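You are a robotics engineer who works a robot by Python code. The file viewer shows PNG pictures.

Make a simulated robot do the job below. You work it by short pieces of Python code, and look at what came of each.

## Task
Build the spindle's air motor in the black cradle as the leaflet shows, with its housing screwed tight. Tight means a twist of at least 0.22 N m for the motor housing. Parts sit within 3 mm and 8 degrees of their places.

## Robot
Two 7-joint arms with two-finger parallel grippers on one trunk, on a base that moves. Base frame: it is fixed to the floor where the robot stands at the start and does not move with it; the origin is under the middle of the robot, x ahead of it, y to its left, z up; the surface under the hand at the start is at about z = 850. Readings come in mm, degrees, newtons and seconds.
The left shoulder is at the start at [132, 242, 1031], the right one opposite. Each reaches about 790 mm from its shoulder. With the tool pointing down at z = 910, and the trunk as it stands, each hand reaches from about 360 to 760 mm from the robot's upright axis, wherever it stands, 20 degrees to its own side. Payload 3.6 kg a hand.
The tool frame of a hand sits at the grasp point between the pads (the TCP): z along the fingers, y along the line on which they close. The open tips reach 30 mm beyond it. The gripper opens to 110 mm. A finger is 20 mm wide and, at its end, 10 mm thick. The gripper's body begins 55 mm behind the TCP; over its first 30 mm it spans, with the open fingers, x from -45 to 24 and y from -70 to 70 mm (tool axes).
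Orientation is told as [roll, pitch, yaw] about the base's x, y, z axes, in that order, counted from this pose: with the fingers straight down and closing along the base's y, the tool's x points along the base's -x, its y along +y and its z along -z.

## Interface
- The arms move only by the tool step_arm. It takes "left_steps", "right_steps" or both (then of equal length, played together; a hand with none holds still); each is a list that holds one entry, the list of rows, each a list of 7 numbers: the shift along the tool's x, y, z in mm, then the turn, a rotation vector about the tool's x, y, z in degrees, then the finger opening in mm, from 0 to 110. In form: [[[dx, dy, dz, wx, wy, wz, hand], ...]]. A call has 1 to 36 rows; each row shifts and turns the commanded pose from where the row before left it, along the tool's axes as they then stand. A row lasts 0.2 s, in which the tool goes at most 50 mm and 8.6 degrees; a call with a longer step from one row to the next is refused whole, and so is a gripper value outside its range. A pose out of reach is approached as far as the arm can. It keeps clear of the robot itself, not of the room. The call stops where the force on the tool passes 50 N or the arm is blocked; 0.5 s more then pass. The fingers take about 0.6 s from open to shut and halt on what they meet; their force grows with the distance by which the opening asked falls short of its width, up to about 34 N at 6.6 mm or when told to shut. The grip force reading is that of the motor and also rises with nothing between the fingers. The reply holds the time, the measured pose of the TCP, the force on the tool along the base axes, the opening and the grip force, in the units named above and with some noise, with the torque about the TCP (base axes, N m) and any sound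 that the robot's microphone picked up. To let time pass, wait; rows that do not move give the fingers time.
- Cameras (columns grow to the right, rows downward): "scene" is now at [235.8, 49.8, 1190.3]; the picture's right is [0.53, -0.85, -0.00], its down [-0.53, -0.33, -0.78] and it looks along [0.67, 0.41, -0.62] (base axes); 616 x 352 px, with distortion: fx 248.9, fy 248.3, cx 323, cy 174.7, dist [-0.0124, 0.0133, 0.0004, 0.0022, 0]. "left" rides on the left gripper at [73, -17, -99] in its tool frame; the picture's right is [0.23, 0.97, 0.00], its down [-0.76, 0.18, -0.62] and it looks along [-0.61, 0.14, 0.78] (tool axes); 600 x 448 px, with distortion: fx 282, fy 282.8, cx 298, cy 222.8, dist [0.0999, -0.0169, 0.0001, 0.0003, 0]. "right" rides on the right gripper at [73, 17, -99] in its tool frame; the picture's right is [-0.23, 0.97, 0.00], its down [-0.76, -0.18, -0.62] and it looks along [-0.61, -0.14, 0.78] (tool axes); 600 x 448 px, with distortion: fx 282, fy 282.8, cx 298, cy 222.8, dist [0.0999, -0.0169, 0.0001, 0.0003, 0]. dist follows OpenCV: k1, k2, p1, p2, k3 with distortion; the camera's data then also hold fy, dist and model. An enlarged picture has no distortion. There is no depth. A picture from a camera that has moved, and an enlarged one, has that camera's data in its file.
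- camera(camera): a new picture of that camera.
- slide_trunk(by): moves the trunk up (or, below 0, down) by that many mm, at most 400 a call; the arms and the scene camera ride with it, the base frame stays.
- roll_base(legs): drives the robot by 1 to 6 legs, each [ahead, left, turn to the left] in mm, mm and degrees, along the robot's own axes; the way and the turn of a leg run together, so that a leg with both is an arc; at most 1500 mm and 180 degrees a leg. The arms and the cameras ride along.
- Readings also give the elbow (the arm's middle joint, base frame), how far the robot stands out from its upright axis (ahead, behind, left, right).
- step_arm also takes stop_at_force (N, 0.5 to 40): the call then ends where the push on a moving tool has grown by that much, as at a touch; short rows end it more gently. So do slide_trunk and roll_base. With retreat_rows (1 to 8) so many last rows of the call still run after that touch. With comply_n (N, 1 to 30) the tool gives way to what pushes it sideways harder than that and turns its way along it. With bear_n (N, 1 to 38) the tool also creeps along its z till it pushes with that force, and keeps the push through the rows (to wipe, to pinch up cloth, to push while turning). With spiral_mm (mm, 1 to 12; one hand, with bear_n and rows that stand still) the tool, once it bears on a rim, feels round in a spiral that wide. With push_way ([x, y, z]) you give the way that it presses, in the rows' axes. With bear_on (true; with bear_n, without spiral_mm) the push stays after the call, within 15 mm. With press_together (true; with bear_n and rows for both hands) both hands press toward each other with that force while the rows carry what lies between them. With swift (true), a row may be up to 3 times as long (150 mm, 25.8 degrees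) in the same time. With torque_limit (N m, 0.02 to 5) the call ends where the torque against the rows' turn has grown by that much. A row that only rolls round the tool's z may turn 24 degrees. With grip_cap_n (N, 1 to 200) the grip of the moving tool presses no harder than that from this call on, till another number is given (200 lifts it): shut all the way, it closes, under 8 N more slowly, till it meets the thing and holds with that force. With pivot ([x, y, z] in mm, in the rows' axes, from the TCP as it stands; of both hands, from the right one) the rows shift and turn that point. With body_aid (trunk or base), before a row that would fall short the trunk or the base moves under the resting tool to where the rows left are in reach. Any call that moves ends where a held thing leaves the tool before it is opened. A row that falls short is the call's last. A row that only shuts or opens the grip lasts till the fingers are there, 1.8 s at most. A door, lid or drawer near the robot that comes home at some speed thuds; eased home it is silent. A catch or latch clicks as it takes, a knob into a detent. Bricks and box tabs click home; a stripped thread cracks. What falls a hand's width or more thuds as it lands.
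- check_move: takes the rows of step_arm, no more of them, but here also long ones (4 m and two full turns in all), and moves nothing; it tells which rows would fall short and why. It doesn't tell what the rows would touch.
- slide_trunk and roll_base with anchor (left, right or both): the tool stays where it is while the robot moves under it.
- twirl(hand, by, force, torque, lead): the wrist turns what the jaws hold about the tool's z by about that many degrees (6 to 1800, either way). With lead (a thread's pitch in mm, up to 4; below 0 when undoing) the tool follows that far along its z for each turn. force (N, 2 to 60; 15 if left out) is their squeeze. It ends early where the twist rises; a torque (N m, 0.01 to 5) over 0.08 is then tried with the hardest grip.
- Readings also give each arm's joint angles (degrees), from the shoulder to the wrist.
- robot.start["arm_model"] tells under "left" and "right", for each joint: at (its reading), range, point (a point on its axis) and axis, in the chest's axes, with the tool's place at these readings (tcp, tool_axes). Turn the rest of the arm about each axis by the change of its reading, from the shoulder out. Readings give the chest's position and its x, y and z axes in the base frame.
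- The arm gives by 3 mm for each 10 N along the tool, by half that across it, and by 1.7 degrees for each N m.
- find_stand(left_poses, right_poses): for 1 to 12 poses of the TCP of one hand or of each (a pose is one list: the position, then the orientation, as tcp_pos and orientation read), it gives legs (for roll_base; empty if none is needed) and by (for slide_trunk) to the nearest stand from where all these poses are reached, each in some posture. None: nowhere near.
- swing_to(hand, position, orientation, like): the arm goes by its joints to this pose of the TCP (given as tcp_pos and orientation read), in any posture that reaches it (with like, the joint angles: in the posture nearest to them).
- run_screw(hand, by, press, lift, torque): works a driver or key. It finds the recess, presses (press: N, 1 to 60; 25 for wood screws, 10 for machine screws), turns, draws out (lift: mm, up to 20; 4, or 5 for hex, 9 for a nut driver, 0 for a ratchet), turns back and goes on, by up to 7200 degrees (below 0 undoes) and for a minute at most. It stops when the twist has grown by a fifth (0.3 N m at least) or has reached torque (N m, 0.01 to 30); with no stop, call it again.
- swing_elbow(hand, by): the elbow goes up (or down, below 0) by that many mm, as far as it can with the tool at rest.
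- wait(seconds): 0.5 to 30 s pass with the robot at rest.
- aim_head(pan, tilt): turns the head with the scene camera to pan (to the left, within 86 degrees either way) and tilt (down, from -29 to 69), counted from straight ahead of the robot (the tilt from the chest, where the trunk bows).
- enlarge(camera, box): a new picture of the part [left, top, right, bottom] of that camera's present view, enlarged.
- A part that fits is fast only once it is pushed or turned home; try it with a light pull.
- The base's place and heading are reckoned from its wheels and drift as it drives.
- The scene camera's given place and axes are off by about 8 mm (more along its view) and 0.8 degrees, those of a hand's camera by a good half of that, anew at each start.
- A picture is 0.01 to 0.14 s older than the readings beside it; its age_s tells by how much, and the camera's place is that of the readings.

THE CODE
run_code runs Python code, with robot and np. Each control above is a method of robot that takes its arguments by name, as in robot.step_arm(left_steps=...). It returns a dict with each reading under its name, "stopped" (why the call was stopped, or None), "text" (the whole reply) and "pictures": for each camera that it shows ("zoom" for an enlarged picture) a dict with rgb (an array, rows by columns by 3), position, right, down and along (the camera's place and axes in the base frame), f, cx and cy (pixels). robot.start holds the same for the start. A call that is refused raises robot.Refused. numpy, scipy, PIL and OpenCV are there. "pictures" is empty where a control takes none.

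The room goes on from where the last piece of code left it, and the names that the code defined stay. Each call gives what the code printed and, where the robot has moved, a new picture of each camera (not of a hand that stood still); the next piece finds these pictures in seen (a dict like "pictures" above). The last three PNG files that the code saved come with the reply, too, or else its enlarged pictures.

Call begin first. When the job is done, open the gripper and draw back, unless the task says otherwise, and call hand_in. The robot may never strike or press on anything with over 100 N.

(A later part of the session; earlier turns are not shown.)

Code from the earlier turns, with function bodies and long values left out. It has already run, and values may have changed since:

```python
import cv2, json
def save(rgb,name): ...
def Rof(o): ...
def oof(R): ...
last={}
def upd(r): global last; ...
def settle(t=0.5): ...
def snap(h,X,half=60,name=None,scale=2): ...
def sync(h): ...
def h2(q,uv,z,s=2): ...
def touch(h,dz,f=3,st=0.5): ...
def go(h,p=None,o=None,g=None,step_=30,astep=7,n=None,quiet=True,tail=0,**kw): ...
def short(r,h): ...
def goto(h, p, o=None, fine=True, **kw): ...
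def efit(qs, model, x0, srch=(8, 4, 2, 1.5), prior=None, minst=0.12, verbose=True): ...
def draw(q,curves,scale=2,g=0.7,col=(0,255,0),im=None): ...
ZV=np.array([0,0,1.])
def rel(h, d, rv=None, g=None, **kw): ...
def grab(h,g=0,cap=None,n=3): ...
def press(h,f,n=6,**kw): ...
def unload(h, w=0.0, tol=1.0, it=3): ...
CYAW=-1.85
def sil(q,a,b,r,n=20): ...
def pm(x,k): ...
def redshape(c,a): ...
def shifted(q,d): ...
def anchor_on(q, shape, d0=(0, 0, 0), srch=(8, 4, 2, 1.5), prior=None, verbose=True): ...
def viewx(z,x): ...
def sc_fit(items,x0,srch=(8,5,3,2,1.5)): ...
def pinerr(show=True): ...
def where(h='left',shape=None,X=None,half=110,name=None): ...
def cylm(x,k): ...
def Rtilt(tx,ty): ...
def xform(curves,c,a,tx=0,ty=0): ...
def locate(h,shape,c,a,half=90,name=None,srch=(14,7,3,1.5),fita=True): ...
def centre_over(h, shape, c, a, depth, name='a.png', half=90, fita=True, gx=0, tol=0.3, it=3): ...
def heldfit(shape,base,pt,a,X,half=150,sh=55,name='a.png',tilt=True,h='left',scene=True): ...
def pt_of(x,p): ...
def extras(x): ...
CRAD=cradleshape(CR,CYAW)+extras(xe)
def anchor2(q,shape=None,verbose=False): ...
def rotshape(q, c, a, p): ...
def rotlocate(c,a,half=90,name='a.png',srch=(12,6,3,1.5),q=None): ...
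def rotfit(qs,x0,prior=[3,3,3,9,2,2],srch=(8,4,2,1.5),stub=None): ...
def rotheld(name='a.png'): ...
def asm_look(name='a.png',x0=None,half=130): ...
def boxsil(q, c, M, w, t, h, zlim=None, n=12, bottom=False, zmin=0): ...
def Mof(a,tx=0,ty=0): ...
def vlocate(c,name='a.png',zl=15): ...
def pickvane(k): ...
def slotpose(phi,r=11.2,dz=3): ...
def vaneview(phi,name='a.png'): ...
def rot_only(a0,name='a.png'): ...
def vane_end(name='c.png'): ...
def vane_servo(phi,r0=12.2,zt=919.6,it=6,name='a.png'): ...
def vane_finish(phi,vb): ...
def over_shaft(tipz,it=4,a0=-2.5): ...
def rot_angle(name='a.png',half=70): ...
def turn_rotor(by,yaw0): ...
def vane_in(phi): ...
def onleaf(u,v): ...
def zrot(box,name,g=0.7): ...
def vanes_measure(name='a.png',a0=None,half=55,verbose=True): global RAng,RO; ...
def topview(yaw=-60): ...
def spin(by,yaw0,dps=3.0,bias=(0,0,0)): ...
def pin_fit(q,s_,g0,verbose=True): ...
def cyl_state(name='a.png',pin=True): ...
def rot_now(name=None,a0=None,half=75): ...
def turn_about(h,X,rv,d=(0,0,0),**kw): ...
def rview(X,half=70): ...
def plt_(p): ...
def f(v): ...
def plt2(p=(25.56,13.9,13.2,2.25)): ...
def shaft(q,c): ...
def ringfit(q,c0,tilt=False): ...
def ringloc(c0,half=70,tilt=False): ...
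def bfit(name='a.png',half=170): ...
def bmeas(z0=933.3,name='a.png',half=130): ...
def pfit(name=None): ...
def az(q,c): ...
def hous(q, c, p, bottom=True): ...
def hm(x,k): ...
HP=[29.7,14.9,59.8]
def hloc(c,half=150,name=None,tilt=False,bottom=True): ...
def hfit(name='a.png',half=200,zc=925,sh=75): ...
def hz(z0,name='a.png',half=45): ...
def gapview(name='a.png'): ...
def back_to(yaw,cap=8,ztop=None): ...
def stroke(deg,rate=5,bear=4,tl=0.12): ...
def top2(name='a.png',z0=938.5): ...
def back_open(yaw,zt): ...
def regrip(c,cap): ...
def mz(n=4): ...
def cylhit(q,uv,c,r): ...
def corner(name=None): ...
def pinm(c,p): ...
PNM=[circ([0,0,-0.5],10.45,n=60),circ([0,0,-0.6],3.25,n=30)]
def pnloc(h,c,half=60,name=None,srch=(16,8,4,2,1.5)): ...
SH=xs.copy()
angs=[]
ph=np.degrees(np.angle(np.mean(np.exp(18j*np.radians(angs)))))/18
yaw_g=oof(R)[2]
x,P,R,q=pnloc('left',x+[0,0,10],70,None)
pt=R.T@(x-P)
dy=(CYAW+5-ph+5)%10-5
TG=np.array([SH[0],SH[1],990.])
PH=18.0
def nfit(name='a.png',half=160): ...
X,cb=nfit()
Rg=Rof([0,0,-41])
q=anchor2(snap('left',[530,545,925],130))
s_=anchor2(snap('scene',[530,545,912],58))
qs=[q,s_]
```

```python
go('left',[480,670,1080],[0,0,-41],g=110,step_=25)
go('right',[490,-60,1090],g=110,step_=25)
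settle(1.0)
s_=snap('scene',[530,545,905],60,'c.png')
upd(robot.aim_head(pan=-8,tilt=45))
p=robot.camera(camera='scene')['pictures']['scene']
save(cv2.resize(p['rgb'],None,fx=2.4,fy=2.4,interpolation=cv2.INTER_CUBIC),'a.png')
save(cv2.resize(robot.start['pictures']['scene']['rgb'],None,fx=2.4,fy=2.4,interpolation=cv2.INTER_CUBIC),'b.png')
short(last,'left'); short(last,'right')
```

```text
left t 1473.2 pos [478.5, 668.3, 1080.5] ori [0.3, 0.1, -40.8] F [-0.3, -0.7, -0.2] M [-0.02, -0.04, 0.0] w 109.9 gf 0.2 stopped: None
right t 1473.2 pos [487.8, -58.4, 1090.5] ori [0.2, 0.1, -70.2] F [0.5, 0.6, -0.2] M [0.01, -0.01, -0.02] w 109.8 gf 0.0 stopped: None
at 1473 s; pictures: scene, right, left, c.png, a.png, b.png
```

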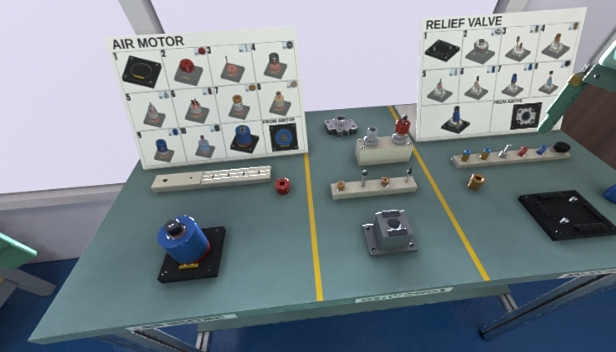

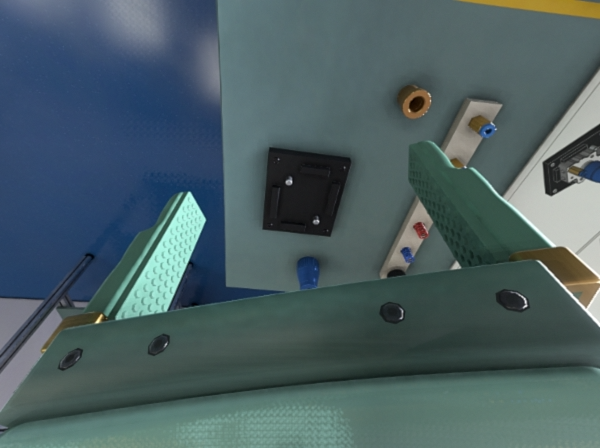

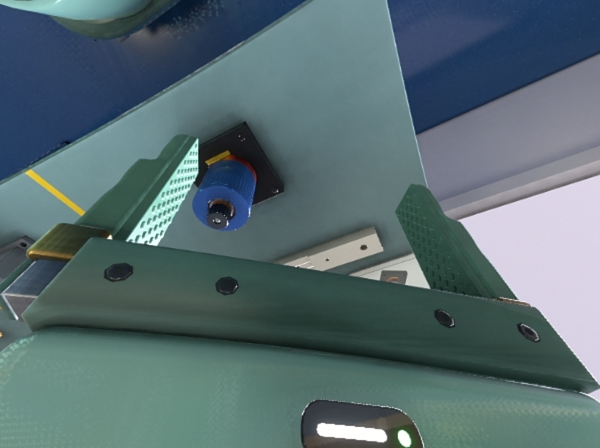

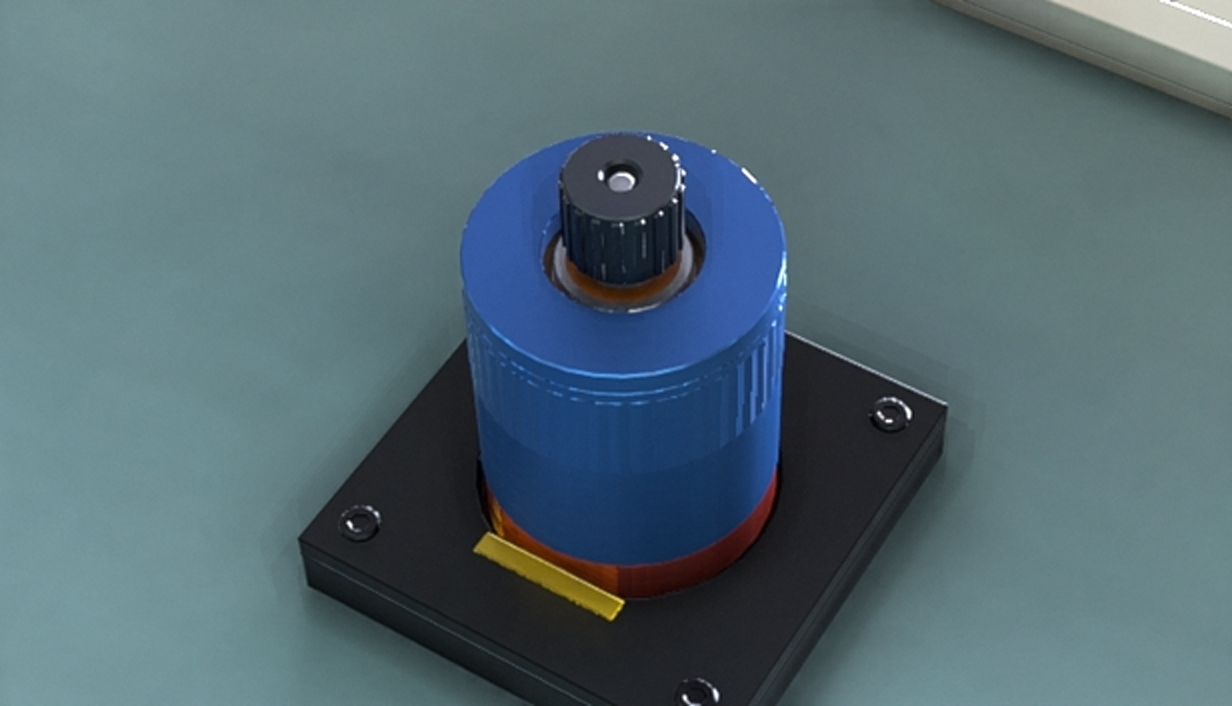

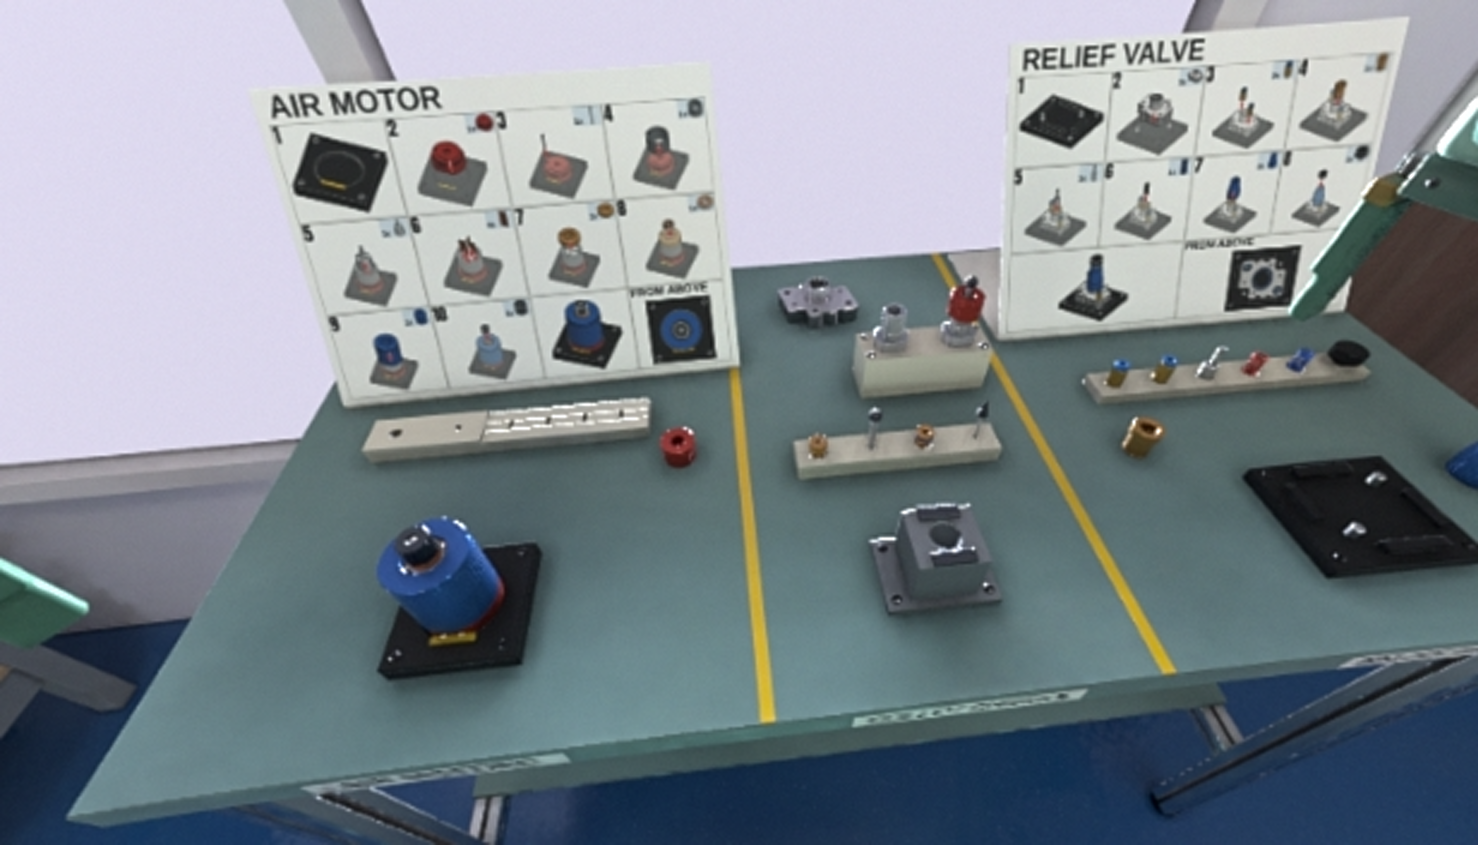

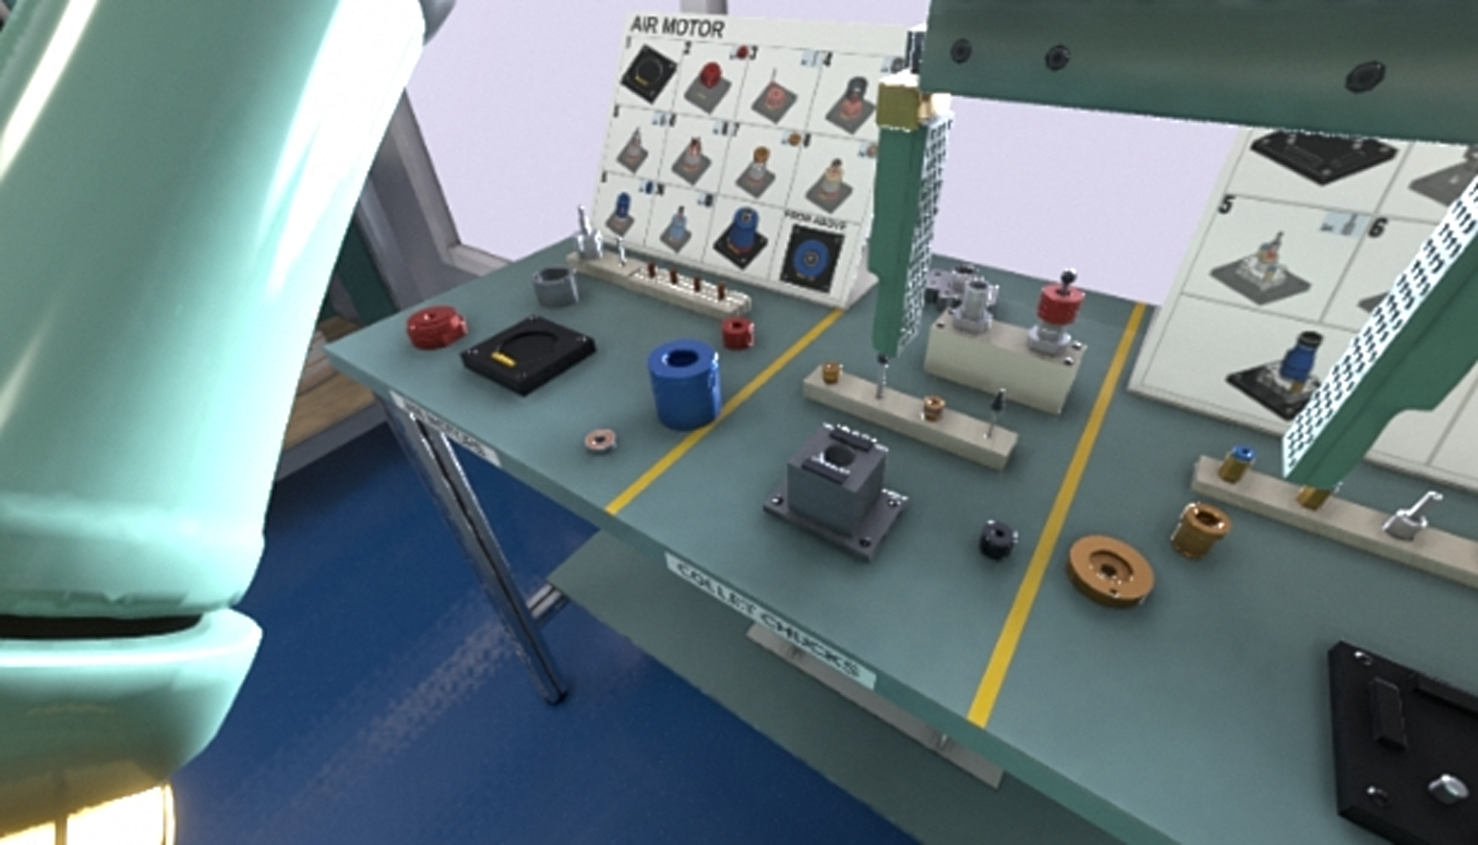

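Request:
hand_in()

```text
Handed in.
```

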